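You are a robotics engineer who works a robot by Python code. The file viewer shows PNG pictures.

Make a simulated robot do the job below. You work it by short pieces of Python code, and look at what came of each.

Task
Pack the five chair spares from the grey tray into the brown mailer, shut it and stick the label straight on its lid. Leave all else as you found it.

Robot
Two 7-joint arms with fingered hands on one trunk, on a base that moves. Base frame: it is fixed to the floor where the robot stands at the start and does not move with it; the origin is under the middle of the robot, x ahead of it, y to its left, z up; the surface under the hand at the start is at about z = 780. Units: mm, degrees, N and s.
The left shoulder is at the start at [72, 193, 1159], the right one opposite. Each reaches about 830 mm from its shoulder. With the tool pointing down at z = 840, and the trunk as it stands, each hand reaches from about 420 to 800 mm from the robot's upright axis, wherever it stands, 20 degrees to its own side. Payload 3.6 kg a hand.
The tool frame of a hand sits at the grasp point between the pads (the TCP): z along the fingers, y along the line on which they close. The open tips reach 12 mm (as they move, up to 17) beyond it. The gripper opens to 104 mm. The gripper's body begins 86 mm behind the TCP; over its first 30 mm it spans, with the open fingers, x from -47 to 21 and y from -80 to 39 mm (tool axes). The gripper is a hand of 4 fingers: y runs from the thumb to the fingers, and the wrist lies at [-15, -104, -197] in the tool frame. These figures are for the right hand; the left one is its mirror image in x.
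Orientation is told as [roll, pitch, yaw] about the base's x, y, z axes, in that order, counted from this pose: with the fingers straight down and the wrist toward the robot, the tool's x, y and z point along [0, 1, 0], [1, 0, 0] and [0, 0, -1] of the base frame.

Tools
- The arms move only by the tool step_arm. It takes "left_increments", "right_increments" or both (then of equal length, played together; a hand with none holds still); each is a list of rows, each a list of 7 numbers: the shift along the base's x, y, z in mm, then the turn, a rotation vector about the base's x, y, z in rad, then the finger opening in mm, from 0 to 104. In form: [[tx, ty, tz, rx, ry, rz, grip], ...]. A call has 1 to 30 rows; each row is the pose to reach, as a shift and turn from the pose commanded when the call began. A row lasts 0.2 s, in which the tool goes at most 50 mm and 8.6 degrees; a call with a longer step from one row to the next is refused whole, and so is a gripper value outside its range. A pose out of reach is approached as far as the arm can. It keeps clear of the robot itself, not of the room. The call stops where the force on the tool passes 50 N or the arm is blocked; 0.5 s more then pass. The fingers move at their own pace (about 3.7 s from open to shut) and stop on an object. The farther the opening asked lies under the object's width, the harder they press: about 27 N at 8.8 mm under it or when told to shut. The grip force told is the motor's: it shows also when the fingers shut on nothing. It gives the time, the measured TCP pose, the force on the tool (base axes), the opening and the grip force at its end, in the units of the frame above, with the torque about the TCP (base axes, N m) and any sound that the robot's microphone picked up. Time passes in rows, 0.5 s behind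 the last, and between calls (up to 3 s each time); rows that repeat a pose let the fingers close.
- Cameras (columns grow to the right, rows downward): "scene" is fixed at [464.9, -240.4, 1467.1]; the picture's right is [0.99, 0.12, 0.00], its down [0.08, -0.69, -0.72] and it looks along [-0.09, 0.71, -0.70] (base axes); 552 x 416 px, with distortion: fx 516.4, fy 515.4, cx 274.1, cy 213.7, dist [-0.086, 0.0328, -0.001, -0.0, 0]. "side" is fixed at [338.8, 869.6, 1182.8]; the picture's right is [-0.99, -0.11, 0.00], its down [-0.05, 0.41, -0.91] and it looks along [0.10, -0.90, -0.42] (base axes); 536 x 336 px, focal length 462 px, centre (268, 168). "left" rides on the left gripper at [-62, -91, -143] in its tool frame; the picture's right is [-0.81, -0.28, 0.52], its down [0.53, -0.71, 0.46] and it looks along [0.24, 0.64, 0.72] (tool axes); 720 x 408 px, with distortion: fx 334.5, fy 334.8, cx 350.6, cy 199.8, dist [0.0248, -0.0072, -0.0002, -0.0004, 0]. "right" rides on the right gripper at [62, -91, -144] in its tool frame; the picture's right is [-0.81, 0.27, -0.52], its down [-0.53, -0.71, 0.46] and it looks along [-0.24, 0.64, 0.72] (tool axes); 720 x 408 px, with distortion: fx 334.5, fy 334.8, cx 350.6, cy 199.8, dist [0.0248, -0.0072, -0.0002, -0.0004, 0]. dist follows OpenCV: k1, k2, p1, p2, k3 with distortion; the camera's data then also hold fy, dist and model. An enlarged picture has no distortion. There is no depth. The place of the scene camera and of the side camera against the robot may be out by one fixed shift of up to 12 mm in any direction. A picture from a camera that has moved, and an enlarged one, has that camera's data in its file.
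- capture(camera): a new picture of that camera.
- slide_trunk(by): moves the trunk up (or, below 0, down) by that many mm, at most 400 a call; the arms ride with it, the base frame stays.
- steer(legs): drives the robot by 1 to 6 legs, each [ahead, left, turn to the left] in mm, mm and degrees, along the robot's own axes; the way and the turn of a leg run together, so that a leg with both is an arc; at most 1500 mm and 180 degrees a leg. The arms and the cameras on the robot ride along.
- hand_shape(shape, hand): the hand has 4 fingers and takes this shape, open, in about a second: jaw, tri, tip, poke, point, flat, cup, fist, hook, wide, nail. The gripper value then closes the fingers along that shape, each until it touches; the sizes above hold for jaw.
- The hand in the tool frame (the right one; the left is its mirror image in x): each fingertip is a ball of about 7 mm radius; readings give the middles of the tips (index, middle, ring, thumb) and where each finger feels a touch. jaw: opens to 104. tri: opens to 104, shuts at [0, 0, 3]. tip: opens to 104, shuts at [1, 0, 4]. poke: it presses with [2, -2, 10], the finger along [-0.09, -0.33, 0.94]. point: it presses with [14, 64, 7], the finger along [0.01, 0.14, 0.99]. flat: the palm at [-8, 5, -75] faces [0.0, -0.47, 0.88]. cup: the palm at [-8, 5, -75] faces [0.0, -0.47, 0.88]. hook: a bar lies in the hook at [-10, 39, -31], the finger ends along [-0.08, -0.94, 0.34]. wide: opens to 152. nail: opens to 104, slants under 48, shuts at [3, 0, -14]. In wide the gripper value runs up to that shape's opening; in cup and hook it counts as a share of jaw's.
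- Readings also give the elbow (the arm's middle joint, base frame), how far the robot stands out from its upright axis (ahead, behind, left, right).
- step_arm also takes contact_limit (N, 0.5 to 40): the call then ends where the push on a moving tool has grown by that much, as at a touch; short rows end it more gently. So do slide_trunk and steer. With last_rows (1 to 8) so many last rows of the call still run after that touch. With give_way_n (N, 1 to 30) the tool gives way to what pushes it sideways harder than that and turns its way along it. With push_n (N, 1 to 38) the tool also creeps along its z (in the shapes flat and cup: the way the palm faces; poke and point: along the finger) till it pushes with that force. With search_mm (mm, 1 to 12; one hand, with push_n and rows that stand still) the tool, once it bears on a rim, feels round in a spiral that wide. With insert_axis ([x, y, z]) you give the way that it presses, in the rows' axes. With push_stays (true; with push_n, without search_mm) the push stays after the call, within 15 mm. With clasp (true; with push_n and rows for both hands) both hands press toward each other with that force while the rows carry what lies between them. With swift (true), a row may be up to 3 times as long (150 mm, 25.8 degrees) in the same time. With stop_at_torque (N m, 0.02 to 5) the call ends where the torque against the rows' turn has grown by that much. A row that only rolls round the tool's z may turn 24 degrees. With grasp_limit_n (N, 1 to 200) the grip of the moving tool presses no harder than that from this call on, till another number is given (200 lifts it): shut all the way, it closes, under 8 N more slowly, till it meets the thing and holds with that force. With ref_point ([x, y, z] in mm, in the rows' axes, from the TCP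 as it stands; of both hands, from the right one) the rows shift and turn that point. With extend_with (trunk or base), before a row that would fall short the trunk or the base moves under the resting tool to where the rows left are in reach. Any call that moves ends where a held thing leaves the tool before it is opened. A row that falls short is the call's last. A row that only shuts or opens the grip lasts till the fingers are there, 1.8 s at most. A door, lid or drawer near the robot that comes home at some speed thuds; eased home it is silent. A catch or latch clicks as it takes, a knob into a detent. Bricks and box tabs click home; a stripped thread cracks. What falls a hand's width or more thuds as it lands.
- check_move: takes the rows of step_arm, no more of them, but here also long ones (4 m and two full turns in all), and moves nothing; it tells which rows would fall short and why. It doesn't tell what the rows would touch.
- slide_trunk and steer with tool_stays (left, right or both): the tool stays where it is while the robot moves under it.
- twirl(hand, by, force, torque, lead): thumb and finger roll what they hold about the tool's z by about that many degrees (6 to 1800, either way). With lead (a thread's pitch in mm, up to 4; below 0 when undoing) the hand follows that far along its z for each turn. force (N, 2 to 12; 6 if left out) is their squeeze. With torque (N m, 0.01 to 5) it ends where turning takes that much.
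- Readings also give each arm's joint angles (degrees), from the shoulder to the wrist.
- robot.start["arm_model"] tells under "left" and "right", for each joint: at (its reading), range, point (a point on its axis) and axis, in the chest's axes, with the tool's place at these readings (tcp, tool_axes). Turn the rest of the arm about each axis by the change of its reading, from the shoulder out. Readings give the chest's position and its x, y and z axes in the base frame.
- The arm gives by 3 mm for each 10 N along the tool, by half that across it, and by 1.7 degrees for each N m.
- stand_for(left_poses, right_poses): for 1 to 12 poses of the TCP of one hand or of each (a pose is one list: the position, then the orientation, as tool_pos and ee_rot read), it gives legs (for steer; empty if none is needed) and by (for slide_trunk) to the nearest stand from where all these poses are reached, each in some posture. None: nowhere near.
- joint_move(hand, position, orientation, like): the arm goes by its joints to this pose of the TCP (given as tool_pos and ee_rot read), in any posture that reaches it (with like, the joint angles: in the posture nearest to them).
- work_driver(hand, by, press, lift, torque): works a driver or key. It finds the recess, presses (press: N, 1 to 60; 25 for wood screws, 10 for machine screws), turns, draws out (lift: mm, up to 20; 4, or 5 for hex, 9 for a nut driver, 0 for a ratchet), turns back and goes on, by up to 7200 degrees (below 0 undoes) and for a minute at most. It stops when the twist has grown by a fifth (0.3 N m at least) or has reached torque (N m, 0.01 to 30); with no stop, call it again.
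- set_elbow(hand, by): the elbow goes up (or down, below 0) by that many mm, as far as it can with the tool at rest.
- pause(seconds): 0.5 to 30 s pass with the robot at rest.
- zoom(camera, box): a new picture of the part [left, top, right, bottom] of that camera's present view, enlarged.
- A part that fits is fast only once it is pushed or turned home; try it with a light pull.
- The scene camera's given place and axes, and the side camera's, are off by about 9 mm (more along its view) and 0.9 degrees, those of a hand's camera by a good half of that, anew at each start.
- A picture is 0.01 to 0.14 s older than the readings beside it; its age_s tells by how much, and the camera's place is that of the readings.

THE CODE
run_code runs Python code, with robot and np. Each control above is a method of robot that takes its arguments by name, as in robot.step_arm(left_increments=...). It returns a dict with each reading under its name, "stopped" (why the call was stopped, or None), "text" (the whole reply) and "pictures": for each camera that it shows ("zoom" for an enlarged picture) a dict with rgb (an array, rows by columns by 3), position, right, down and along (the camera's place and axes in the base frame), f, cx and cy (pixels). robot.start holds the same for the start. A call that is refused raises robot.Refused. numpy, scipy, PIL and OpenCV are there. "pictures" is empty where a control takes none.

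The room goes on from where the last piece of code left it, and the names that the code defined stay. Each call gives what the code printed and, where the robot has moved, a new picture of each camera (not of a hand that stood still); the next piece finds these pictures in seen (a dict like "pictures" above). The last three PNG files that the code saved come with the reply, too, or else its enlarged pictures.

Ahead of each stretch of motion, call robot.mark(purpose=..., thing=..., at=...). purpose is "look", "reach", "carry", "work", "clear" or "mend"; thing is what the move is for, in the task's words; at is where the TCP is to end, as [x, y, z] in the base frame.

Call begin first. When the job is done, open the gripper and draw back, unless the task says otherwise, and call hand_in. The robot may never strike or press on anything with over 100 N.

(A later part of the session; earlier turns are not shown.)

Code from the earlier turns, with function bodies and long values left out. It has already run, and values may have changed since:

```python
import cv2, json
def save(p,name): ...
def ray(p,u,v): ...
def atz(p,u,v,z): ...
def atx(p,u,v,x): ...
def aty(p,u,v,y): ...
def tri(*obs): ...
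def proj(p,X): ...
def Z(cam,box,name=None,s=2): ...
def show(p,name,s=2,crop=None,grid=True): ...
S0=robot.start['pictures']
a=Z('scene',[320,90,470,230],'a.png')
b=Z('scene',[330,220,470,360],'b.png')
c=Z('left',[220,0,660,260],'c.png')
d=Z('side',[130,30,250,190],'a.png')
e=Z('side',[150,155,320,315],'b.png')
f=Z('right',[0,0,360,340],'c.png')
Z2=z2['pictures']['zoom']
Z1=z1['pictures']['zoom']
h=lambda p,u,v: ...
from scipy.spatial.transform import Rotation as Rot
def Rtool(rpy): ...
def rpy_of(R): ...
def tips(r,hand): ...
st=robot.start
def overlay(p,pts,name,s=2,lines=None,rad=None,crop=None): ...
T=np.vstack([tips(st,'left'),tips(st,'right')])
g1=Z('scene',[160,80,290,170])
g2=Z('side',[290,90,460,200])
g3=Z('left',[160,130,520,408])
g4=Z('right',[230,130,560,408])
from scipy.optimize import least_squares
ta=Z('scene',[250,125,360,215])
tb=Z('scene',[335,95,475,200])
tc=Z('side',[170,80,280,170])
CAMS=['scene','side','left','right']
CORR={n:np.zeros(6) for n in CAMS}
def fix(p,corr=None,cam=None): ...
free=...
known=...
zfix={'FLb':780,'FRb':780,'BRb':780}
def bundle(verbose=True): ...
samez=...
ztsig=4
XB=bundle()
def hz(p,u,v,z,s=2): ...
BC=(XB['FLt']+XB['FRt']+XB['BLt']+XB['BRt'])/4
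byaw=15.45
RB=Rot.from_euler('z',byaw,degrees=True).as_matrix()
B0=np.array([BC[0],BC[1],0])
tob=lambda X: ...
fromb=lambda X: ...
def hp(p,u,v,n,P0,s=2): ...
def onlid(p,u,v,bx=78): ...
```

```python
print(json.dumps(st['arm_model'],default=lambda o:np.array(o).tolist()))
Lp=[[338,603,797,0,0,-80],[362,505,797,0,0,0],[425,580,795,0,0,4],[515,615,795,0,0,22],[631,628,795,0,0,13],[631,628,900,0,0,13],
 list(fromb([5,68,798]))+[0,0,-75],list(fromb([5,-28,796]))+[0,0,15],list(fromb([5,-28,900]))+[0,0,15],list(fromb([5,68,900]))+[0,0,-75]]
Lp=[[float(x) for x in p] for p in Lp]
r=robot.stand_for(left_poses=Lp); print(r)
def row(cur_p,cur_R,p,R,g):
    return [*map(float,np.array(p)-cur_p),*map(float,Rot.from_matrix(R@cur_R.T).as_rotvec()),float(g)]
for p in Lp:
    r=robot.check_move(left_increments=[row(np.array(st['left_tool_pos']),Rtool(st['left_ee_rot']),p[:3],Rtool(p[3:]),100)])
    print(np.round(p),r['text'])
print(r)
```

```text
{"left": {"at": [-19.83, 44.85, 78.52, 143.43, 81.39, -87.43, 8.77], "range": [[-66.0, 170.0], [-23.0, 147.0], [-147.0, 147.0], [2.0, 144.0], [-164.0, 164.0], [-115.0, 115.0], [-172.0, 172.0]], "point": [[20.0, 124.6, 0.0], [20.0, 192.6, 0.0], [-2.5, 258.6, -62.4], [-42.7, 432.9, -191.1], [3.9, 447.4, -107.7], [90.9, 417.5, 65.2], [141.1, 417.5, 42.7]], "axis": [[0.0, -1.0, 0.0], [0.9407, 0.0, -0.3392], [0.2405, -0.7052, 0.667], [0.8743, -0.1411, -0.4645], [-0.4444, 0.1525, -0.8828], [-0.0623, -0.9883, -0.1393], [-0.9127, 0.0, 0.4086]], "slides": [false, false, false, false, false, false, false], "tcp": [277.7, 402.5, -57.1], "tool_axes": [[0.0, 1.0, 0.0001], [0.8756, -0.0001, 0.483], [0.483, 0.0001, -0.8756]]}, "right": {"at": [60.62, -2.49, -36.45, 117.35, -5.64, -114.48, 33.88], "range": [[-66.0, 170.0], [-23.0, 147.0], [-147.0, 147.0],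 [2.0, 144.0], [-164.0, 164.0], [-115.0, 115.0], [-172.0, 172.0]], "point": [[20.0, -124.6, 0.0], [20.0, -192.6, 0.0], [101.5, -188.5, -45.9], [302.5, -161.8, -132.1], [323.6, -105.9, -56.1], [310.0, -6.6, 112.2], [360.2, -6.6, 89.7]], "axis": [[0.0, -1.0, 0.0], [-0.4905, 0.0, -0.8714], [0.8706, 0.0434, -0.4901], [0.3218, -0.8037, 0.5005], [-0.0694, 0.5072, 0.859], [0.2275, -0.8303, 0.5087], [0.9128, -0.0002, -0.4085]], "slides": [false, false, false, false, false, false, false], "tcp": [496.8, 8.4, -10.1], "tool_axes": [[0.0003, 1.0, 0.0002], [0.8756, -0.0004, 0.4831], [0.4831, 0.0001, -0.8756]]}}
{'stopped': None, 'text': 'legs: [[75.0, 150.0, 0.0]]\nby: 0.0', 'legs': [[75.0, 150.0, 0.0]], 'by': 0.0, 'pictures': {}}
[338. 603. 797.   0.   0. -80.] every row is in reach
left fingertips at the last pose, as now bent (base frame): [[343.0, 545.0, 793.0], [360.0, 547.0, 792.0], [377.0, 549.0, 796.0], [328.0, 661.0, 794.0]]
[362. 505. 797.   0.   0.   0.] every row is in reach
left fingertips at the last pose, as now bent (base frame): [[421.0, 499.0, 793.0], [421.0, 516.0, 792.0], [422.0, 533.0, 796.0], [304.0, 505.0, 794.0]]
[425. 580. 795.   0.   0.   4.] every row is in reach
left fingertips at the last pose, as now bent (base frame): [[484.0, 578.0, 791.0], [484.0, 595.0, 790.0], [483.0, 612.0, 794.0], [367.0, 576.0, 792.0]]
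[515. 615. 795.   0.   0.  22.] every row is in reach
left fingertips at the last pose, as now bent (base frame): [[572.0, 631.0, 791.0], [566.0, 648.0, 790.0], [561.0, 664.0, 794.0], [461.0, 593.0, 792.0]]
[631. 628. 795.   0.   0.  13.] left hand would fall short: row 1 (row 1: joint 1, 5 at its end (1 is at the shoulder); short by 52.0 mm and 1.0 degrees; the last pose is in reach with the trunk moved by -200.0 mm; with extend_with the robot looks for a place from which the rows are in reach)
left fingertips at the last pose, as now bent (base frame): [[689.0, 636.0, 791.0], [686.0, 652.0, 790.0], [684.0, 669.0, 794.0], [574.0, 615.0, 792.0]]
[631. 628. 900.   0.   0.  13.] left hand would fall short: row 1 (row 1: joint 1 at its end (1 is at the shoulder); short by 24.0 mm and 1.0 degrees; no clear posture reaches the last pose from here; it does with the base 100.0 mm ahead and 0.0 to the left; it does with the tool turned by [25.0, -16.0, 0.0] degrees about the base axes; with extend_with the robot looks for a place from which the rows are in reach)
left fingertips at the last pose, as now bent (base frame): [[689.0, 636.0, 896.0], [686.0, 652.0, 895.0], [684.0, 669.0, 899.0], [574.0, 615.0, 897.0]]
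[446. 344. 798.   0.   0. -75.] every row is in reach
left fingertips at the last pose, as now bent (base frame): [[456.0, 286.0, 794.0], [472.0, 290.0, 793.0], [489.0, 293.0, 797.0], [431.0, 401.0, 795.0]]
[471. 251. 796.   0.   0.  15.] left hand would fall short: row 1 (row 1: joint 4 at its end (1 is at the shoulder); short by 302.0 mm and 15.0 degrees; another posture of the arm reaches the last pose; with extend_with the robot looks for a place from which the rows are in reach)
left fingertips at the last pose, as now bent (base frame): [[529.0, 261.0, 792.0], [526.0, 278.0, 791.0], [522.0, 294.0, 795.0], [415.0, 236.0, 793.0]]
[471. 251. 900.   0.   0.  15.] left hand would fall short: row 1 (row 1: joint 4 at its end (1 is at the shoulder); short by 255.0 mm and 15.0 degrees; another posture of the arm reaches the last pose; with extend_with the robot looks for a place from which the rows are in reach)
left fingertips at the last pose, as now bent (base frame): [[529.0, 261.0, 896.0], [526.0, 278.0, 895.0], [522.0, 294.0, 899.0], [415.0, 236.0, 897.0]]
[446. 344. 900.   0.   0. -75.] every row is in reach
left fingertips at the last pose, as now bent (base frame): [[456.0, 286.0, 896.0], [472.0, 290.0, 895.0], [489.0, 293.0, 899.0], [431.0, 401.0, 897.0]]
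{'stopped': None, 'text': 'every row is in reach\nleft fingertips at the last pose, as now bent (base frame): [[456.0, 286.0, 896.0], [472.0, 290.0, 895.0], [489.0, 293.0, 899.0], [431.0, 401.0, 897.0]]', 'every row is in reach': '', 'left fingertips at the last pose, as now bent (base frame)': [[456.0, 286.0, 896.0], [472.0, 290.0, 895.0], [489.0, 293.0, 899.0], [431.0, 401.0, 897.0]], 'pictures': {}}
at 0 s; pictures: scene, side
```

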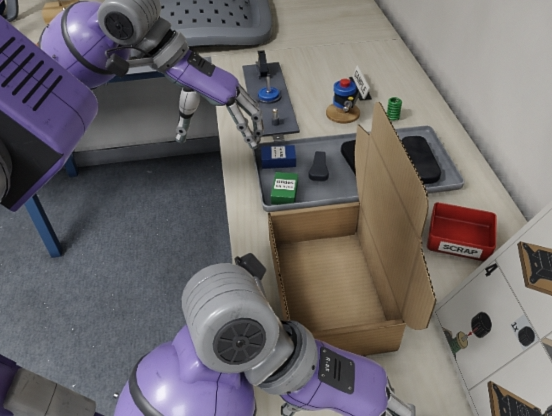

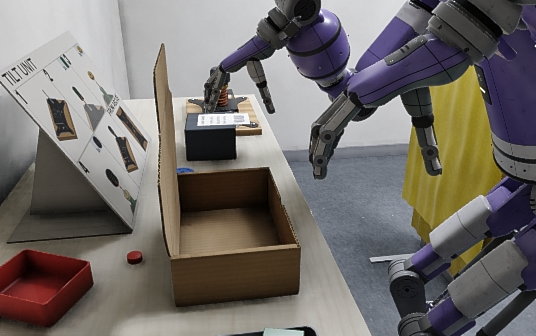

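```python
AM=st['arm_model']
def rodr(ax,a):
    K=np.array([[0,-ax[2],ax[1]],[ax[2],0,-ax[0]],[-ax[1],ax[0],0]]);return np.eye(3)+np.sin(a)*K+(1-np.cos(a))*K@K
AMn={hd:{k:np.array(v,float) for k,v in AM[hd].items()} for hd in AM}
for hd in AMn: AMn[hd]['axis']/=np.linalg.norm(AMn[hd]['axis'],axis=1)[:,None]
def fk(hd,q,chest):
    m=AMn[hd]; t,R=chest[0].copy(),chest[1].copy(); P=[];A=[]
    for i in range(7):
        P.append(R@m['point'][i]+t);A.append(R@m['axis'][i])
        Ri=rodr(m['axis'][i],np.radians(q[i]-m['at'][i]))
        t=t+R@(m['point'][i]-Ri@m['point'][i]);R=R@Ri
    return R@m['tcp']+t,R@m['tool_axes'].T,np.array(P),np.array(A)
def chest_of(r): return np.array(r['chest position'],float),np.array(r['chest axes'],float).T
CH0=chest_of(st)
def chest_at(x,y,hdg,ch=None):
    ch=ch or CH0
    Rz=Rot.from_euler('z',hdg,degrees=True).as_matrix(); return Rz@ch[0]+[x,y,0],Rz@ch[1]
def ik(hd,p,R,q0,chest,it=60,center=0.02):
    m=AMn[hd];q=np.array(q0,float);lo,hi=m['range'].T;mid=(lo+hi)/2;half=(hi-lo)/2
    for k in range(it):
        t,Rt,P,A=fk(hd,q,chest)
        er=np.r_[(p-t)/200,Rot.from_matrix(R@Rt.T).as_rotvec()]
        J=np.vstack([np.cross(A,t-P).T/200,A.T])
        u=(q-mid)/half; g=-center*u**7*5 if k<it-8 else np.zeros(7)
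        act=np.ones(7)
        for _ in range(3):
            Ja=J*act; Jp=Ja.T@np.linalg.inv(Ja@Ja.T+1e-3*np.eye(6))
            dq=Jp@er+(np.eye(7)-Jp@Ja)@(g*act)
            bad=((q<=lo+1e-6)&(dq<0))|((q>=hi-1e-6)&(dq>0))
            if not (bad&(act>0)).any():break
            act[bad]=0
        dq=np.degrees(dq); mx=abs(dq).max()
        if mx>12:dq*=12/mx
        q=np.clip(q+dq,lo,hi)
    t,Rt,P,A=fk(hd,q,chest)
    return q,np.linalg.norm(p-t),np.degrees(np.linalg.norm(Rot.from_matrix(R@Rt.T).as_rotvec())),P
for hd in ['left','right']:
    t,R,P,A=fk(hd,st[hd+'_joint angles'],CH0);print(t,rpy_of(R),P[3],P[5])
for base in [(-516,-144.7,-15.45),(-500,0,0),(-470,30,0),(-470,80,0),(-440,0,0)]:
    B=fromb([base[0],base[1],0]);ch=chest_at(B[0],B[1],byaw+base[2]);print(base,B)
    q=st['left_joint angles']
    for p in Lp:
        q,ep,eo,P=ik('left',np.array(p[:3]),Rtool(p[3:]),q,ch)
        print('  ',np.round(p),q.round(),round(ep),round(eo),'elbow',tob(P[3]).round())
```

```text
[270.7 400.9 984.8] [-0.1 -0.   0.1] [ -74.7  431.1 1022.1] [ 166.1  416.1 1182. ]
[485.2   6.7 919.9] [ 0.   0.1 -0.1] [ 256.1 -163.4  907.2] [ 381.    -8.3 1117.3]
(-516, -144.7, -15.45) [0.2 0.  0. ]
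   [338. 603. 797.   0.   0. -80.] [  77.   62.  -32.   12.   91. -104. -137.] 0 0 elbow [-193.  244. 1073.]
   [362. 505. 797.   0.   0.   0.] [-30.  64.  41. 105.  74. -38.  -4.] 0 0 elbow [-404.  323. 1079.]
   [425. 580. 795.   0.   0.   4.] [-11.  82.  16.  80.  99. -29. -17.] 0 0 elbow [-313.  319. 1114.]
   [515. 615. 795.   0.   0.  22.] [-51. 111.  32.  60. 125. -15.  -2.] 0 0 elbow [-193.  260. 1157.]
   [631. 628. 795.   0.   0.  13.] [-66. 130.  35.  30. 164. -22. -34.] 32 7 elbow [-130.  182. 1117.]
   [631. 628. 900.   0.   0.  13.] [-66. 133.  59.   8. 149. -48. -38.] 20 4 elbow [-118.  161. 1125.]
   [446. 344. 798.   0.   0. -75.] [-51. 110.  44.  88. 144. -45. -93.] 0 0 elbow [-198.  264. 1161.]
   [471. 251. 796.   0.   0.  15.] [-32. 147.  -2. 121. 164.  40.  -7.] 17 13 elbow [-116.  120. 1261.]
   [471. 251. 900.   0.   0.  15.] [ -9. 147. -10. 130. 164.  28.  -7.] 21 15 elbow [-175.  140. 1348.]
   [446. 344. 900.   0.   0. -75.] [-28. 104.  39.  95. 135. -57. -78.] 0 0 elbow [-229.  284. 1190.]
(-500, 0, 0) [-23.  143.7   0. ]
   [338. 603. 797.   0.   0. -80.] [ -58.  120.   51.   71.  148.  -63. -111.] 0 0 elbow [-249.  449. 1149.]
   [362. 505. 797.   0.   0.   0.] [-30. 147.   2. 119. 163.  30. -31.] 0 0 elbow [-187.  360. 1269.]
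   [425. 580. 795.   0.   0.   4.] [-35. 147.   4.  98. 150.  15. -13.] 0 0 elbow [-179.  359. 1251.]
   [515. 615. 795.   0.   0.  22.] [-46. 147.  16.  75. 164.   3. -14.] 10 8 elbow [-163.  354. 1202.]
   [631. 628. 795.   0.   0.  13.] [-66. 147.  59.  48.  93. -21.  24.] 35 6 elbow [-154.  340. 1121.]
   [631. 628. 900.   0.   0.  13.] [-66. 147.  85.  43.  85. -42.  12.] 11 3 elbow [-151.  337. 1133.]
   [446. 344. 798.   0.   0. -75.] [-62. 145.  60.  86. 131. -36. -67.] 0 0 elbow [-157.  349. 1140.]
   [471. 251. 796.   0.   0.  15.] [-66. 147.  66. 114.  32. -58. 103.] 50 12 elbow [-153.  339. 1124.]
   [471. 251. 900.   0.   0.  15.] [-66. 147.  83. 119.  43. -73.  92.] 31 9 elbow [-151.  337. 1132.]
   [446. 344. 900.   0.   0. -75.] [-53. 140.  66.  94. 127. -46. -56.] 0 0 elbow [-171.  370. 1185.]
(-470, 30, 0) [ -2.  180.7   0. ]
   [338. 603. 797.   0.   0. -80.] [ 58.  59. -32.  85. 100. -85. -87.] 0 0 elbow [-292.  480. 1018.]
   [362. 505. 797.   0.   0.   0.] [ 36.  57. -28. 127.  34. -64.  34.] 0 0 elbow [-349.  477.  985.]
   [425. 580. 795.   0.   0.   4.] [ 48.  55. -30. 108.  43. -60.  23.] 0 0 elbow [-310.  467.  986.]
   [515. 615. 795.   0.   0.  22.] [ 64.  39. -33.  87.  30. -67.  32.] 0 0 elbow [-234.  407.  967.]
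   [631. 628. 795.   0.   0.  13.] [ 87.  21. -38.  39.  41. -51.   3.] 0 0 elbow [-132.  317. 1023.]
   [631. 628. 900.   0.   0.  13.] [ 93.  26. -38.  53.  42. -66.   8.] 0 0 elbow [-129.  342. 1053.]
   [446. 344. 798.   0.   0. -75.] [ 72.  31. -52.  94.  77. -73. -46.] 0 0 elbow [-195.  363.  967.]
   [471. 251. 796.   0.   0.  15.] [ 58.   5. -55. 105.  -3. -96.  55.] 0 0 elbow [-230.  226.  894.]
   [471. 251. 900.   0.   0.  15.] [  75.    6.  -58.  112.   11. -111.   61.] 0 0 elbow [-163.  230.  952.]
   [446. 344. 900.   0.   0. -75.] [ 85.  35. -55. 101.  86. -77. -36.] 0 0 elbow [-165.  381. 1022.]
(-470, 80, 0) [-15.3 228.8   0. ]
   [338. 603. 797.   0.   0. -80.] [-53. 119.  47.  91. 142. -49. -99.] 0 0 elbow [-224.  532. 1163.]
   [362. 505. 797.   0.   0.   0.] [-35. 147.   9. 127. 164.  41. -34.] 9 7 elbow [-147.  437. 1248.]
   [425. 580. 795.   0.   0.   4.] [-35. 147.  10. 110. 164.  24. -28.] 6 5 elbow [-147.  437. 1249.]
   [515. 615. 795.   0.   0.  22.] [-44. 147.  17.  88. 164.  14. -15.] 18 14 elbow [-135.  434. 1213.]
   [631. 628. 795.   0.   0.  13.] [-57. 147.  36.  66. 164.   4. -29.] 44 15 elbow [-125.  426. 1155.]
   [631. 628. 900.   0.   0.  13.] [-44. 147.  33.  66. 164.  -9. -25.] 29 17 elbow [-131.  428. 1214.]
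   [446. 344. 798.   0.   0. -75.] [-66. 147.  67.  97. 108. -30. -42.] 15 3 elbow [-123.  418. 1124.]
   [471. 251. 796.   0.   0.  15.] [-66. 147.  66. 119.  30. -53. 107.] 95 21 elbow [-123.  419. 1124.]
   [471. 251. 900.   0.   0.  15.] [-66. 147.  81. 123.  41. -66.  98.] 71 19 elbow [-121.  417. 1131.]
   [446. 344. 900.   0.   0. -75.] [-60. 147.  77.  99. 110. -45. -35.] 0 0 elbow [-120.  417. 1160.]
(-440, 0, 0) [ 34.9 159.7   0. ]
   [338. 603. 797.   0.   0. -80.] [ 50.  65. -28.  87. 104. -84. -90.] 0 0 elbow [-291.  467. 1032.]
   [362. 505. 797.   0.   0.   0.] [ 25.  66. -21. 130.  35. -56.  36.] 0 0 elbow [-350.  473. 1023.]
   [425. 580. 795.   0.   0.   4.] [ 40.  62. -25. 112.  46. -55.  24.] 0 0 elbow [-312.  461. 1010.]
   [515. 615. 795.   0.   0.  22.] [ 57.  46. -30.  93.  33. -66.  32.] 0 0 elbow [-236.  404.  971.]
   [631. 628. 795.   0.   0.  13.] [ 80.  29. -36.  53.  42. -55.   6.] 0 0 elbow [-133.  328. 1002.]
   [631. 628. 900.   0.   0.  13.] [ 87.  34. -37.  64.  44. -69.  10.] 0 0 elbow [-125.  349. 1038.]
   [446. 344. 798.   0.   0. -75.] [ 67.  38. -51. 102.  79. -72. -46.] 0 0 elbow [-192.  367.  969.]
   [471. 251. 796.   0.   0.  15.] [ 51.   9. -53. 114.  -6. -98.  52.] 0 0 elbow [-232.  217.  878.]
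   [471. 251. 900.   0.   0.  15.] [  49.   -9.  -37.  122.  -19. -113.   27.] 0 0 elbow [-239.  122.  882.]
   [446. 344. 900.   0.   0. -75.] [ 72.  35. -38. 110.  81. -88. -36.] 0 0 elbow [-170.  355.  979.]
at 0 s; pictures: none, as the robot has not moved
```

```python
TL=np.array(st['left_tool_pos']);RL=Rtool(st['left_ee_rot'])
def intool(p,u,v,xt): return (hp(p,u,v,RL[:,0],TL+RL[:,0]*xt)-TL)@RL
print('index',[intool(g1,*q,-14) for q in [(752,548),(692,441),(603,220)]])
print('middle',[intool(g1,*q,3) for q in [(836,492),(816,362),(655,130)]])
print('ring',[intool(g2,*q,37) for q in [(201,436),(246,287),(420,55)]])
print('thumb',[intool(g2,*q,5) for q in [(872,382),(828,195),(790,10)]],[intool(g1,*q,-5) for q in [(180,473),(227,330),(245,115)]])
w1=Z('scene',[70,0,290,160],'a.png'); w2=Z('side',[190,0,500,200],'b.png'); w3=Z('side',[330,140,536,336],'c.png')
```

```text
index [array([-14. ,  52.3, -11.2]), array([-14. ,  42.9, -33.9]), array([-14. ,  30.7, -78.6])]
middle [array([  3. ,  65.2, -12.2]), array([  3. ,  62.9, -40.3]), array([  3. ,  37.2, -86.1])]
ring [array([ 37. ,  60.8, -16.9]), array([ 37. ,  54.9, -43.1]), array([ 37. ,  30.7, -81.8])]
thumb [array([  5. , -51.5, -18.7]), array([  5. , -39.8, -51.4]), array([  5. , -29.7, -82.2])] [array([ -5. , -56.1, -13.9]), array([ -5. , -42.4, -45.9]), array([ -5. , -32.6, -90.1])]
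at 0 s; pictures: a.png, b.png, c.png
```

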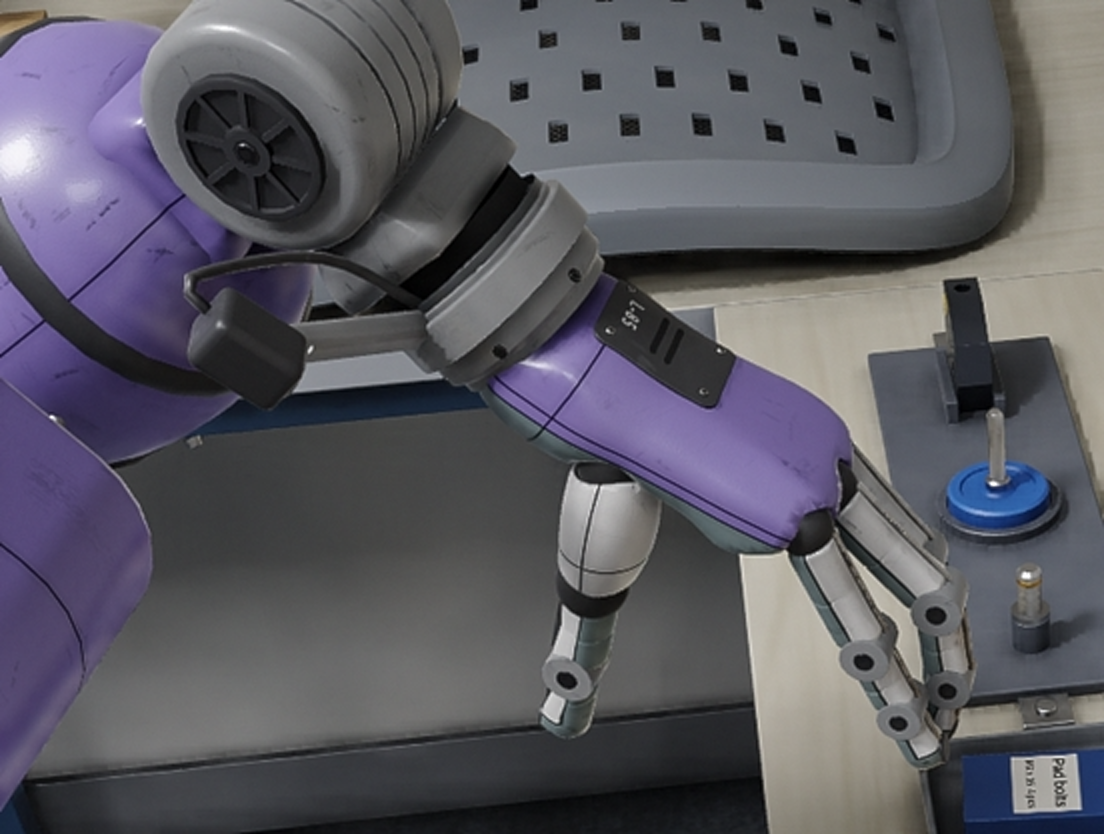

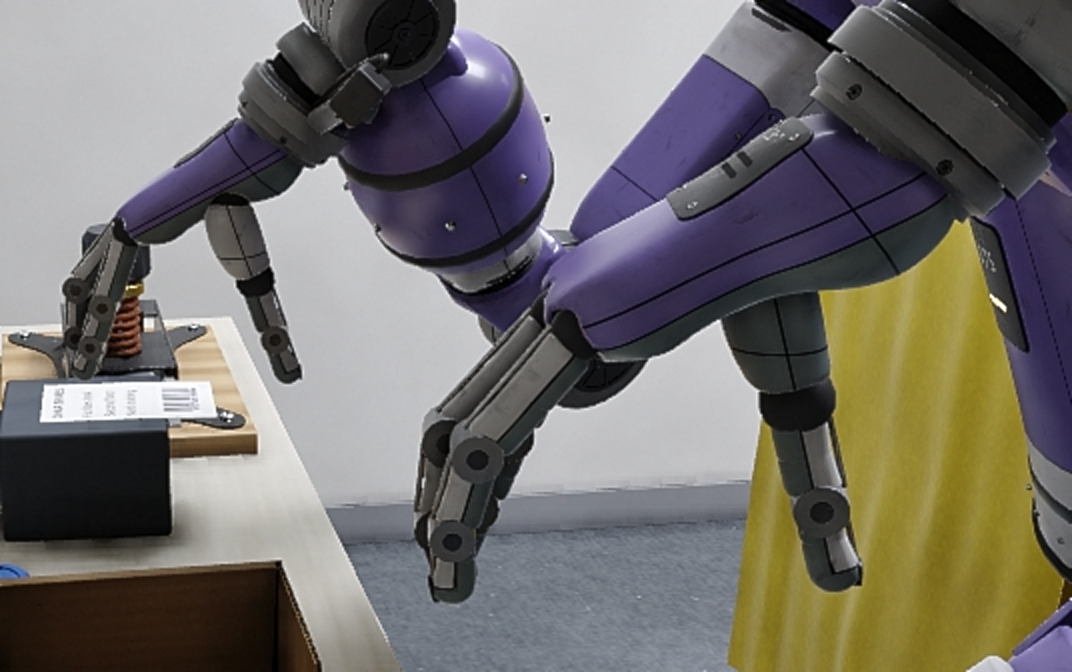

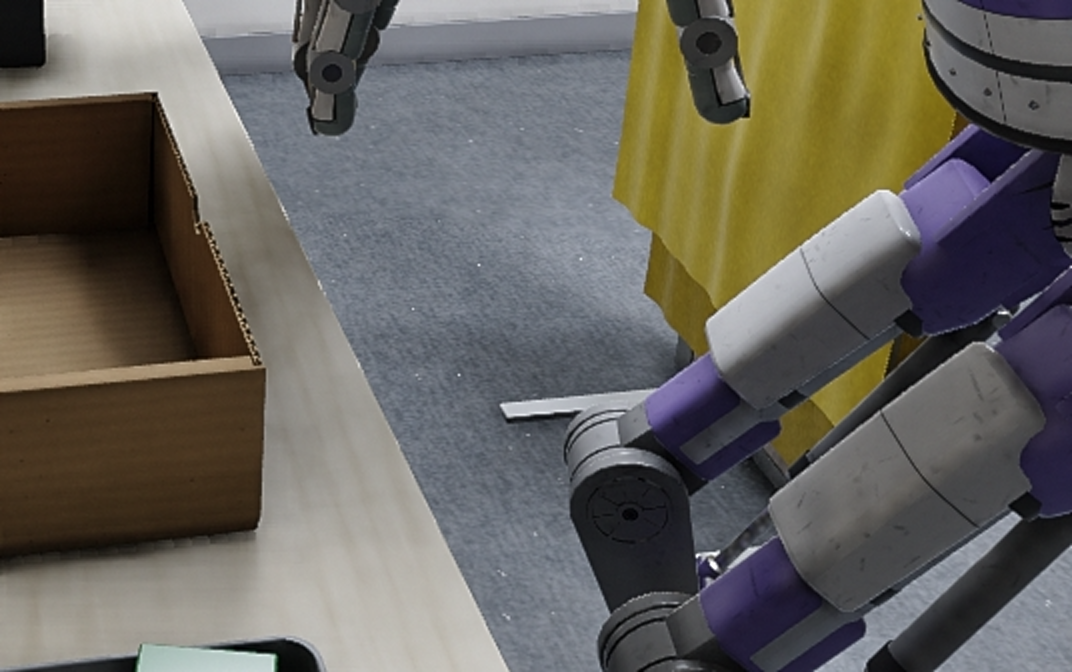

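```python
QN={'left':[50,40,-30,105,30,-65,25],'right':[50,20,-30,110,10,-90,30]}
def Rzy(z,y):
    z=np.array(z,float);z/=np.linalg.norm(z);y=np.array(y,float);y=y-z*(y@z);y/=np.linalg.norm(y)
    return np.array([np.cross(y,z),y,z]).T
def Rside(hd,psi,tilt=0):
    s=1 if hd=='left' else -1; p_=np.radians(psi)
    R=Rzy([np.sin(p_),-s*np.cos(p_),0],[np.cos(p_),s*np.sin(p_),0])
    return RB@Rot.from_euler('y',tilt,degrees=True).as_matrix()@R
for base in [(-480,30,0),(-490,10,0),(-470,10,0),(-500,60,0)]:
    B=fromb([base[0],base[1],0]);ch=chest_at(B[0],B[1],byaw+base[2]);print(base,B)
    for p in Lp:
        q,ep,eo,P=ik('left',np.array(p[:3]),Rtool(p[3:]),QN['left'],ch)
        print('  ',np.round(p),q.round(),round(ep),round(eo),'elbow',tob(P[3]).round())
    for hd,s in (('left',1),('right',-1)):
        for pb,psi in (((45,150*s,950),15),((0,70*s,950),45)):
            q,ep,eo,P=ik(hd,fromb(pb),Rside(hd,psi),QN[hd],ch)
            print('  ',hd,pb,q.round(),round(ep),round(eo),'elbow',tob(P[3]).round())
```

```text
(-480, 30, 0) [-11.7 178.    0. ]
   [338. 603. 797.   0.   0. -80.] [ 63.  59. -39.  82. 102. -83. -88.] 0 0 elbow [-291.  480. 1027.]
   [362. 505. 797.   0.   0.   0.] [ 36.  54. -26. 125.  34. -65.  30.] 0 0 elbow [-356.  466.  971.]
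   [425. 580. 795.   0.   0.   4.] [ 48.  51. -26. 106.  42. -62.  19.] 0 0 elbow [-315.  454.  972.]
   [515. 615. 795.   0.   0.  22.] [ 63.  36. -29.  84.  28. -68.  28.] 0 0 elbow [-238.  391.  958.]
   [631. 628. 795.   0.   0.  13.] [ 90.  17. -34.  30.  39. -49.  -2.] 0 0 elbow [-130.  298. 1035.]
   [631. 628. 900.   0.   0.  13.] [ 94.  23. -34.  47.  38. -66.   4.] 0 0 elbow [-131.  326. 1057.]
   [446. 344. 798.   0.   0. -75.] [ 74.  31. -54.  91.  79. -71. -47.] 0 0 elbow [-197.  362.  975.]
   [471. 251. 796.   0.   0.  15.] [ 58.   4. -53. 103.  -4. -94.  52.] 0 0 elbow [-242.  219.  893.]
   [471. 251. 900.   0.   0.  15.] [  76.    7.  -58.  110.   13. -109.   62.] 0 0 elbow [-167.  233.  959.]
   [446. 344. 900.   0.   0. -75.] [ 84.  33. -53.  99.  86. -79. -37.] 0 0 elbow [-172.  373. 1019.]
   left (45, 150, 950) [ 27.  25.  -1. 112.  87. -32.  34.] 0 0 elbow [-388.  353.  876.]
   left (0, 70, 950) [  8.  -8. -14. 130.  -7. -20.  85.] 0 0 elbow [-491.  171.  861.]
   right (45, -150, 950) [ 30.  13.  18. 107.  87. -55.  26.] 0 0 elbow [-376. -241.  857.]
   right (0, -70, 950) [  8.  -3.  -4. 132.  14. -22.  73.] 0 0 elbow [-493. -143.  858.]
(-490, 10, 0) [-16. 156.   0.]
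   [338. 603. 797.   0.   0. -80.] [ 66.  59. -40.  76. 103. -85. -92.] 0 0 elbow [-292.  457. 1030.]
   [362. 505. 797.   0.   0.   0.] [ 36.  56. -24. 122.  38. -63.  27.] 0 0 elbow [-367.  453.  979.]
   [425. 580. 795.   0.   0.   4.] [ 49.  52. -26. 102.  45. -60.  16.] 0 0 elbow [-322.  438.  977.]
   [515. 615. 795.   0.   0.  22.] [ 65.  36. -28.  80.  30. -66.  25.] 0 0 elbow [-243.  373.  964.]
   [631. 628. 795.   0.   0.  13.] [100.  13. -40.   7.  53. -40. -16.] 5 0 elbow [-118.  250. 1080.]
   [631. 628. 900.   0.   0.  13.] [ 97.  21. -33.  37.  40. -62.  -1.] 0 0 elbow [-133.  300. 1074.]
   [446. 344. 798.   0.   0. -75.] [ 74.  32. -53.  89.  81. -72. -51.] 0 0 elbow [-208.  349.  979.]
   [471. 251. 796.   0.   0.  15.] [ 58.   7. -51. 104.  -2. -93.  51.] 0 0 elbow [-250.  214.  895.]
   [471. 251. 900.   0.   0.  15.] [  77.   10.  -57.  111.   16. -108.   61.] 0 0 elbow [-175.  233.  963.]
   [446. 344. 900.   0.   0. -75.] [ 85.  35. -52.  96.  88. -80. -41.] 0 0 elbow [-185.  361. 1023.]
   left (45, 150, 950) [ 29.  26.   1. 108.  91. -34.  30.] 0 0 elbow [-390.  338.  879.]
   left (0, 70, 950) [ 10.  -6. -11. 129.  -1. -22.  82.] 0 0 elbow [-491.  164.  857.]
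   right (45, -150, 950) [ 31.  11.  15. 107.  84. -53.  27.] 0 0 elbow [-379. -253.  856.]
   right (0, -70, 950) [ 10.  -5.  -8. 130.   7. -22.  76.] 0 0 elbow [-492. -152.  857.]
(-470, 10, 0) [  3.3 161.4   0. ]
   [338. 603. 797.   0.   0. -80.] [ 61.  62. -37.  81. 104. -84. -90.] 0 0 elbow [-291.  467. 1032.]
   [362. 505. 797.   0.   0.   0.] [ 32.  58. -22. 126.  37. -62.  30.] 0 0 elbow [-362.  460.  987.]
   [425. 580. 795.   0.   0.   4.] [ 45.  54. -24. 106.  45. -60.  18.] 0 0 elbow [-319.  447.  982.]
   [515. 615. 795.   0.   0.  22.] [ 61.  39. -28.  86.  30. -67.  27.] 0 0 elbow [-240.  385.  960.]
   [631. 628. 795.   0.   0.  13.] [ 87.  21. -33.  36.  40. -51.  -2.] 0 0 elbow [-132.  298. 1024.]
   [631. 628. 900.   0.   0.  13.] [ 92.  26. -33.  51.  40. -67.   4.] 0 0 elbow [-130.  323. 1051.]
   [446. 344. 798.   0.   0. -75.] [ 72.  35. -53.  95.  81. -72. -48.] 0 0 elbow [-199.  360.  976.]
   [471. 251. 796.   0.   0.  15.] [ 55.   7. -51. 107.  -4. -95.  51.] 0 0 elbow [-244.  214.  886.]
   [471. 251. 900.   0.   0.  15.] [  76.   11.  -58.  115.   15. -110.   63.] 0 0 elbow [-160.  234.  957.]
   [446. 344. 900.   0.   0. -75.] [ 83.  37. -52. 102.  87. -79. -38.] 0 0 elbow [-175.  371. 1019.]
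   left (45, 150, 950) [ 24.  27.   2. 112.  92. -33.  30.] 0 0 elbow [-390.  343.  880.]
   left (0, 70, 950) [  6.  -6. -11. 132.  -1. -20.  81.] 0 0 elbow [-492.  164.  863.]
   right (45, -150, 950) [ 27.  12.  16. 111.  85. -52.  28.] 0 0 elbow [-379. -255.  855.]
   right (0, -70, 950) [  6.  -5.  -8. 133.   7. -21.  75.] 0 0 elbow [-493. -152.  863.]
(-500, 60, 0) [-38.9 201.6   0. ]
   [338. 603. 797.   0.   0. -80.] [ 67.  55. -42.  81. 100. -83. -84.] 0 0 elbow [-289.  495. 1020.]
   [362. 505. 797.   0.   0.   0.] [ 43.  48. -31. 122.  31. -70.  30.] 0 0 elbow [-349.  471.  951.]
   [425. 580. 795.   0.   0.   4.] [ 53.  45. -30. 103.  39. -65.  21.] 0 0 elbow [-310.  462.  959.]
   [515. 615. 795.   0.   0.  22.] [ 67.  30. -31.  79.  25. -68.  29.] 0 0 elbow [-237.  396.  957.]
   [631. 628. 795.   0.   0.  13.] [ 99.   8. -43.   9.  48. -40.  -7.] 7 0 elbow [-127.  277. 1076.]
   [631. 628. 900.   0.   0.  13.] [ 99.  16. -35.  35.  36. -61.   3.] 0 0 elbow [-133.  321. 1078.]
   [446. 344. 798.   0.   0. -75.] [ 77.  25. -56.  84.  78. -71. -48.] 0 0 elbow [-198.  361.  977.]
   [471. 251. 796.   0.   0.  15.] [ 63.   0. -56.  94.  -2. -92.  55.] 0 0 elbow [-239.  227.  910.]
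   [471. 251. 900.   0.   0.  15.] [  79.    2.  -59.  102.   13. -106.   62.] 0 0 elbow [-178.  236.  970.]
   [446. 344. 900.   0.   0. -75.] [ 87.  27. -55.  92.  84. -79. -38.] 0 0 elbow [-174.  373. 1022.]
   left (45, 150, 950) [ 32.  22.  -6. 109.  80. -31.  38.] 0 0 elbow [-385.  363.  870.]
   left (0, 70, 950) [ 12. -11. -18. 125. -17. -21.  92.] 0 0 elbow [-488.  185.  859.]
   right (45, -150, 950) [ 34.  14.  20. 100.  89. -58.  24.] 0 0 elbow [-372. -222.  864.]
   right (0, -70, 950) [ 12.  -1.   1. 129.  22. -24.  69.] 0 0 elbow [-491. -130.  852.]
at 0 s; pictures: none, as the robot has not moved
```

```python
print('tilt unit',hz(d,838,441,781),hz(d,780,280,800),hz(d,520,292,800),hz(d,672,318,835), hp(d,650,160,[0,1,0],[0,-400,0]))
from scipy.spatial.transform import Slerp
LAST=dict(st)
def upd(r):
    for k,v in r.items():
        if k not in('pictures','text'): LAST[k]=v
    return r
def pose(hd): return np.array(LAST[hd+'_tool_pos'],float),Rtool(LAST[hd+'_ee_rot'])
GR={'left':104.,'right':104.}
def dense(wps,blend=40):
    # wps: list of (p,R,g); polyline in (p, rot, g) with rounded corners
    n=len(wps)
    L=[max(np.linalg.norm(np.array(wps[i+1][0])-wps[i][0]),np.degrees(Rot.from_matrix(wps[i+1][1]@wps[i][1].T).magnitude())*5.8,1e-3) for i in range(n-1)]
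    S=np.r_[0,np.cumsum(L)]
    Q=Rot.from_matrix([w[1] for w in wps]).as_quat()
    sl=Slerp(S,Rot.from_quat(Q))
    def at(s):
        return np.array([np.interp(s,S,[w[0][k] for w in wps]) for k in range(3)]),sl(np.clip(s,0,S[-1])),np.interp(s,S,[w[2] for w in wps])
    def ev(s):
        for i in range(1,n-1):
            bb=min(blend,L[i-1]/2,L[i]/2)
            if abs(s-S[i])<bb:
                t=(s-S[i]+bb)/(2*bb);A,B,C=at(S[i]-bb),at(S[i]),at(S[i]+bb);w=[(1-t)**2,2*t*(1-t),t*t]
                rv=w[0]*(A[1]*B[1].inv()).as_rotvec()+w[2]*(C[1]*B[1].inv()).as_rotvec()
                return w[0]*A[0]+w[1]*B[0]+w[2]*C[0],(Rot.from_rotvec(rv)*B[1]).as_matrix(),at(s)[2]
        A=at(s);return A[0],A[1].as_matrix(),A[2]
    return ev,S[-1]
def prof(n,ramp=2.5):
    i=np.arange(n)+0.5; v=np.minimum(1,np.minimum(i/ramp,(n-i)/ramp)); return np.cumsum(v)/v.sum()
def plan(hd,wps,v=42,blend=40,n=None,start=None,ramp=2.5):
    p0,R0_=start or pose(hd)
    ev,Lt=dense([(p0,R0_,GR[hd])]+[(np.array(w[0],float),w[1],w[2]) for w in wps],blend)
    if n is None:
        n=1
        while np.diff(np.r_[0,prof(n,ramp)]).max()*Lt>v: n+=1
    return [ev(s*Lt) for s in prof(n,ramp)]
def rows_of(hd,path,start=None):
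    p0,R0_=start or pose(hd); return [row(p0,R0_,*w) for w in path]
def rep(r,hands=('left','right')):
    print('t',r.get('t'),'stopped:',r.get('stopped'))
    for hd in hands:
        if hd+'_tool_pos' in r:
            print(hd,'pos',r[hd+'_tool_pos'],'box',tob(r[hd+'_tool_pos']),'rot',r[hd+'_ee_rot'],'F',r[hd+'_ft_force'],'M',r.get(hd+'_moment'),'w',r[hd+'_gripper_width'],'gf',r[hd+'_grasp_force'],'\n   q',r[hd+'_joint angles'],'elbow',tob(r[hd+'_elbow']),'tips',r[hd+'_fingertips'])
    for k,v in r.items():
        if k not in st and k not in('pictures',): print('  *',k,':',v)
def chk(**paths):
    r=robot.check_move(**{hd+'_increments':rows_of(hd,p) for hd,p in paths.items()}); print({k:len(v) for k,v in paths.items()},[l for l in r['text'].split('\n') if 'fingertips' not in l]); return 'fall short' not in r['text']
PIC={}
CMD={}
def run(left=None,right=None,cmd=False,**kw):
    paths={k:v for k,v in (('left',left),('right',right)) if v is not None}
    r=robot.step_arm(**{hd+'_increments':rows_of(hd,p,CMD[hd] if cmd else None) for hd,p in paths.items()},**kw); upd(r)
    for hd,p in paths.items():
        GR[hd]=p[-1][2]; CMD[hd]=(np.array(p[-1][0]),p[-1][1]) if not r['stopped'] else pose(hd)
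    for k,v in r['pictures'].items(): v['cam']=k; PIC[k]=v
    rep(r,paths); return r
def mark(pu,th,at): robot.mark(purpose=pu,thing=th,at=[float(round(x,1)) for x in at])
def Z(cam,box,name=None,s=2):
    p=robot.zoom(camera=cam,box=[int(x) for x in box])['pictures']['zoom'];p['cam']=cam
    if name: show(p,name,s)
    return p
def cap(cam):
    p=robot.capture(camera=cam)['pictures'][cam];p['cam']=cam;return p
pr=plan('right',[([420,-300,965],RB.T@Rside('right',25),70)])
chk(right=pr)
q=st['right_joint angles']
for w in pr:
    q,ep,eo,P=ik('right',w[0],w[1],q,CH0,it=15);print(w[0],q.round(),round(ep),P[3],P[5])
```

```text
tilt unit [ 473.  -219.5  781. ] [ 550.4 -497.1  800. ] [ 729.9 -444.6  800. ] [ 584.5 -280.8  835. ] [ 621.  -400.   906.6]
{'right': 16} ['every row is in reach']
[484.4   4.7 920.7] [  60.   -2.  -36.  119.   -5. -114.   34.] 0 [ 253.4 -166.7  904.9] [ 378.6  -14.3 1116.9]
[481.6  -9.  922.6] [  58.    0.  -33.  123.   -2. -112.   35.] 0 [ 243.7 -179.6  897.2] [ 372.4  -39.6 1115.6]
[476.7 -31.7 926. ] [  53.    4.  -27.  128.    3. -109.   37.] 0 [ 225.6 -201.   885.9] [ 361.8  -81.  1111.5]
[471.9 -54.5 929.3] [  49.    7.  -21.  133.   10. -105.   39.] 0 [ 205.3 -223.8  877. ] [ 351.  -121.3 1105.3]
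[467.1 -77.2 932.6] [  44.   11.  -14.  137.   17. -100.   42.] 0 [ 181.9 -246.8  870.4] [ 340.  -160.3 1096.9]
[462.3 -99.9 935.9] [ 39.  14.  -6. 139.  25. -94.  43.] 0 [ 155.1 -267.6  866.1] [ 329.  -197.7 1086.7]
[ 457.5 -122.7  939.2] [ 34.  16.   2. 140.  34. -87.  44.] 0 [ 126.2 -283.4  863.8] [ 318.  -233.3 1074.8]
[ 452.7 -145.4  942.5] [ 28.  18.  10. 139.  42. -80.  43.] 0 [  97.7 -293.3  863.1] [ 307.1 -266.9 1061.3]
[ 447.9 -168.1  945.8] [ 23.  18.  17. 138.  51. -75.  41.] 0 [  72.  -297.8  863.6] [ 296.4 -298.4 1046.6]
[ 443.1 -190.9  949.1] [ 19.  17.  23. 135.  60. -70.  38.] 0 [  50.7 -298.4  864.6] [ 285.9 -327.6 1030.8]
[ 438.3 -213.6  952.4] [ 17.  17.  29. 132.  69. -66.  35.] 0 [  34.3 -296.5  865.7] [ 275.8 -354.5 1014.4]
[ 433.5 -236.3  955.7] [ 15.  16.  33. 129.  78. -64.  32.] 0 [  22.8 -293.1  866.2] [ 266.2 -379.   997.4]
[ 428.7 -259.1  959. ] [ 13.  14.  37. 125.  86. -62.  29.] 0 [  16.  -288.5  865.9] [ 257.  -401.   980.3]
[ 423.8 -281.8  962.4] [ 13.  13.  40. 121.  93. -62.  27.] 0 [  13.1 -283.6  864.9] [ 248.4 -420.7  963.3]
[ 421.  -295.5  964.3] [ 13.  12.  42. 118.  97. -62.  26.] 0 [  12.8 -280.8  864.2] [ 243.5 -431.3  953.3]
[ 420. -300.  965.] [ 13.  12.  43. 118.  99. -62.  26.] 0 [  12.5 -280.3  864.1] [ 241.9 -434.7  950. ]
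at 0 s; pictures: scene, side
```

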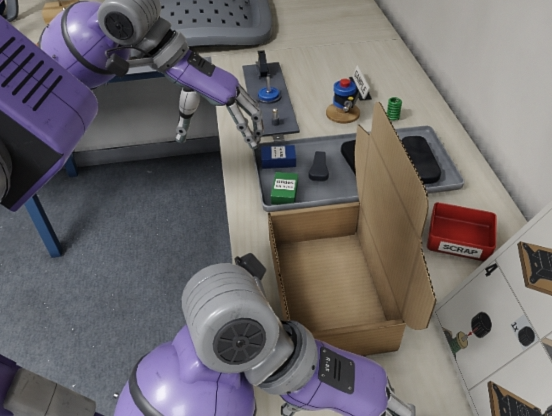

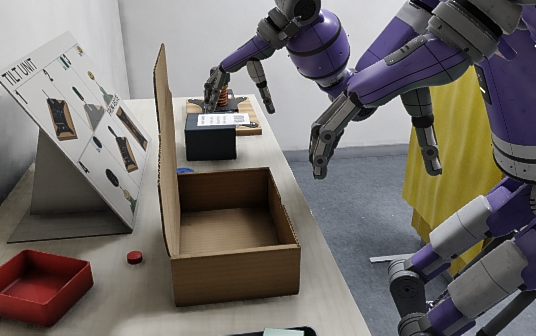

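```python
mark('clear','brown mailer',[420,-300,965])
r=run(right=pr)
P_r1=dict(PIC); R_r1=dict(LAST)
lab_s=Z('scene',[280,330,480,416]); lab_side=Z('side',[180,95,265,165]); rt_side=Z('side',[230,20,330,100])
def leg_to(x,y,hdg):
    x0,y0,h0=LAST['robot x, y, heading']; t=np.radians(hdg-h0)
    dl=Rot.from_euler('z',-h0,degrees=True).apply([x-x0,y-y0,0])[:2]
    V=np.array([[np.sin(t)/t,-(1-np.cos(t))/t],[(1-np.cos(t))/t,np.sin(t)/t]]) if abs(t)>1e-6 else np.eye(2)
    al=np.linalg.solve(V,dl); return [float(al[0]),float(al[1]),float(hdg-h0)]
if not r['stopped']:
    Bs=fromb([-470,30,0]); lg=leg_to(Bs[0],Bs[1],byaw); print(lg)
    mark('reach','chair spares',fromb([-200,432,985]))
    r=upd(robot.steer(legs=[lg])); print(r['text'])
    for k,v in r['pictures'].items(): v['cam']=k; PIC[k]=v
show(P_r1['right'],'a.png')
```

```text
t 3.7 stopped: None
right pos [417.9, -300.9, 963.3] box [-193.5 -546.   963.3] rot [89.8, 0.2, -24.7] F [-1.3, -0.5, 0.6] M [0.04, 0.02, -0.01] w 70.0 gf 0.0 
   q [12.8, 13.4, 42.4, 117.3, 99.2, -61.9, 25.8] elbow [-582.  -420.9  866.3] tips [[5.9, 42.4, 4.2], [-11.2, 42.3, 4.5], [-27.4, 43.2, -0.2], [-0.5, -43.1, 3.1]]
  * right joints allow a turn about the tool's z of : [180.0, -170.0]
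[22.779267367092025, 180.07210008111824, 15.45]
t: 6.2
left_tool_pos: [150.6, 641.5, 985.1]
left_ee_rot: [0.0, 0.0, 15.6]
left_ft_force: [0.8, -0.4, -0.8]
left_moment: [-0.02, -0.01, -0.01]
left_gripper_width: 103.6
left_grasp_force: 0.1
left_shape: jaw
left_fingertips: [[-6.2, 57.7, 4.0], [11.1, 58.9, 3.9], [28.3, 60.3, -0.3], [0.5, -59.5, 2.1]]
left_joint angles: [-19.8, 44.8, 78.5, 143.4, 81.4, -87.4, 8.8]
left_elbow: [-189.6, 576.6, 1021.2]
right_tool_pos: [483.5, 3.1, 964.8]
right_ee_rot: [90.0, -0.1, -9.2]
right_ft_force: [-0.2, 0.0, 0.4]
right_moment: [0.0, 0.0, 0.01]
right_gripper_width: 70.0
right_grasp_force: 0.1
right_shape: jaw
right_fingertips: [[5.9, 42.4, 4.2], [-11.2, 42.3, 4.5], [-27.4, 43.2, -0.2], [-0.5, -43.1, 3.1]]
right_joint angles: [13.0, 13.1, 42.5, 117.1, 99.5, -62.0, 25.1]
right_elbow: [84.3, -90.2, 866.0]
trunk travel left (down, up): [-392.0, 144.0]
robot x, y, heading: [0.4, 179.2, 15.7]
stands out: [474.0, 260.0, 504.0, 495.0]
chest position: [51.0, 195.0, 1167.8]
chest axes: [[0.8436, 0.2352, -0.4828], [-0.2687, 0.9632, -0.0003], [0.465, 0.1299, 0.8757]]
Traceback (most recent call last):
  File "code16", line 16, in <module>
    show(P_r1['right'],'a.png')
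         ~~~~^^^^^^^^^
KeyError: 'right'
at 6 s; pictures: scene, right, left, side, 042_zoom.png, 043_zoom.png, 044_zoom.png
```

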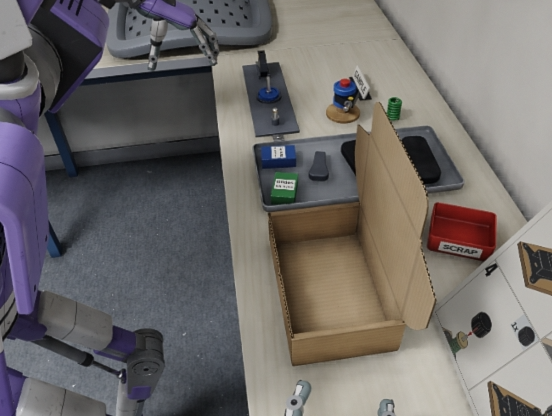

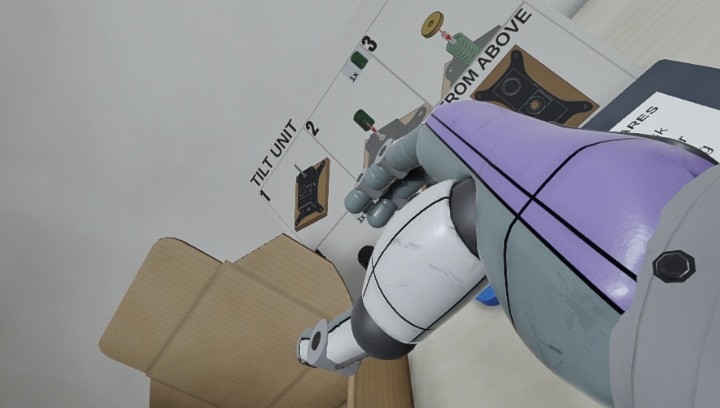

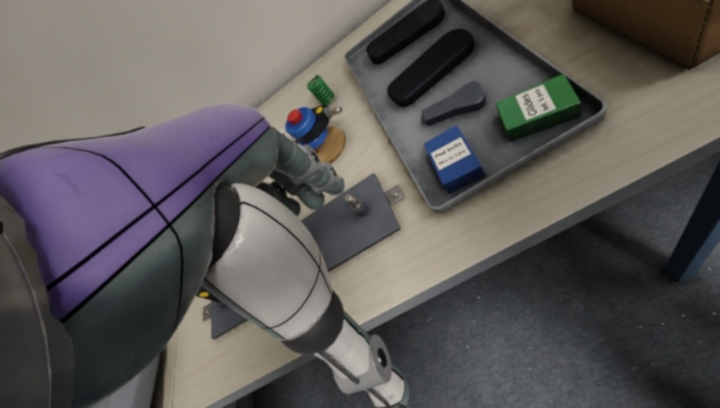

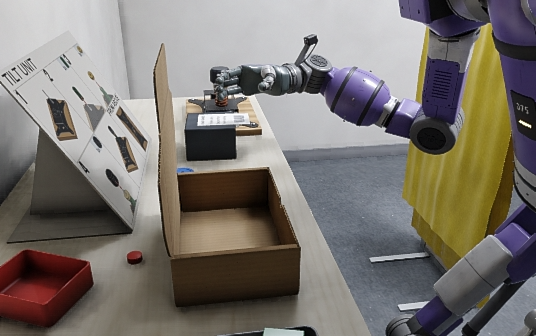

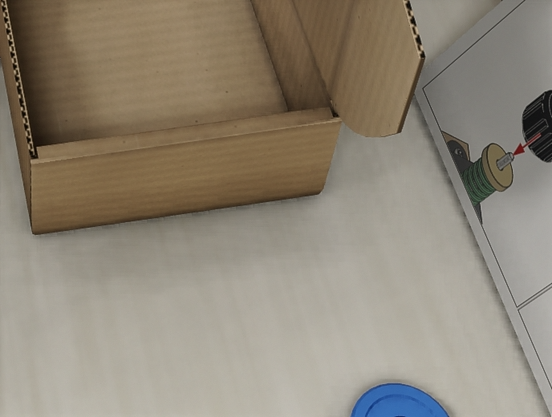

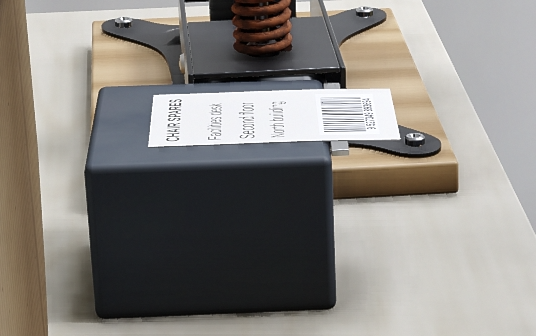

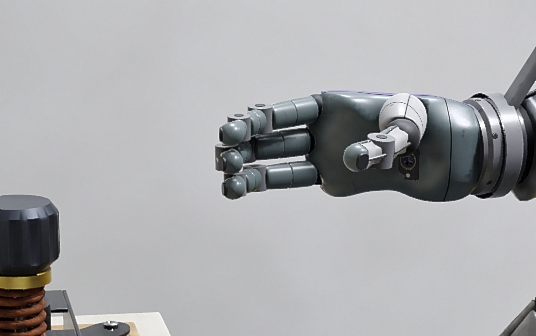

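```python
k1=Z('left',[340,0,520,130],'a.png'); k2=Z('left',[360,60,620,220],'b.png'); k3=Z('right',[90,200,430,408],'c.png')
k4=Z('side',[205,45,295,105]); k5=Z('scene',[275,330,415,416]); R_s=dict(LAST)
```

```text
at 6 s; pictures: a.png, b.png, c.png
```

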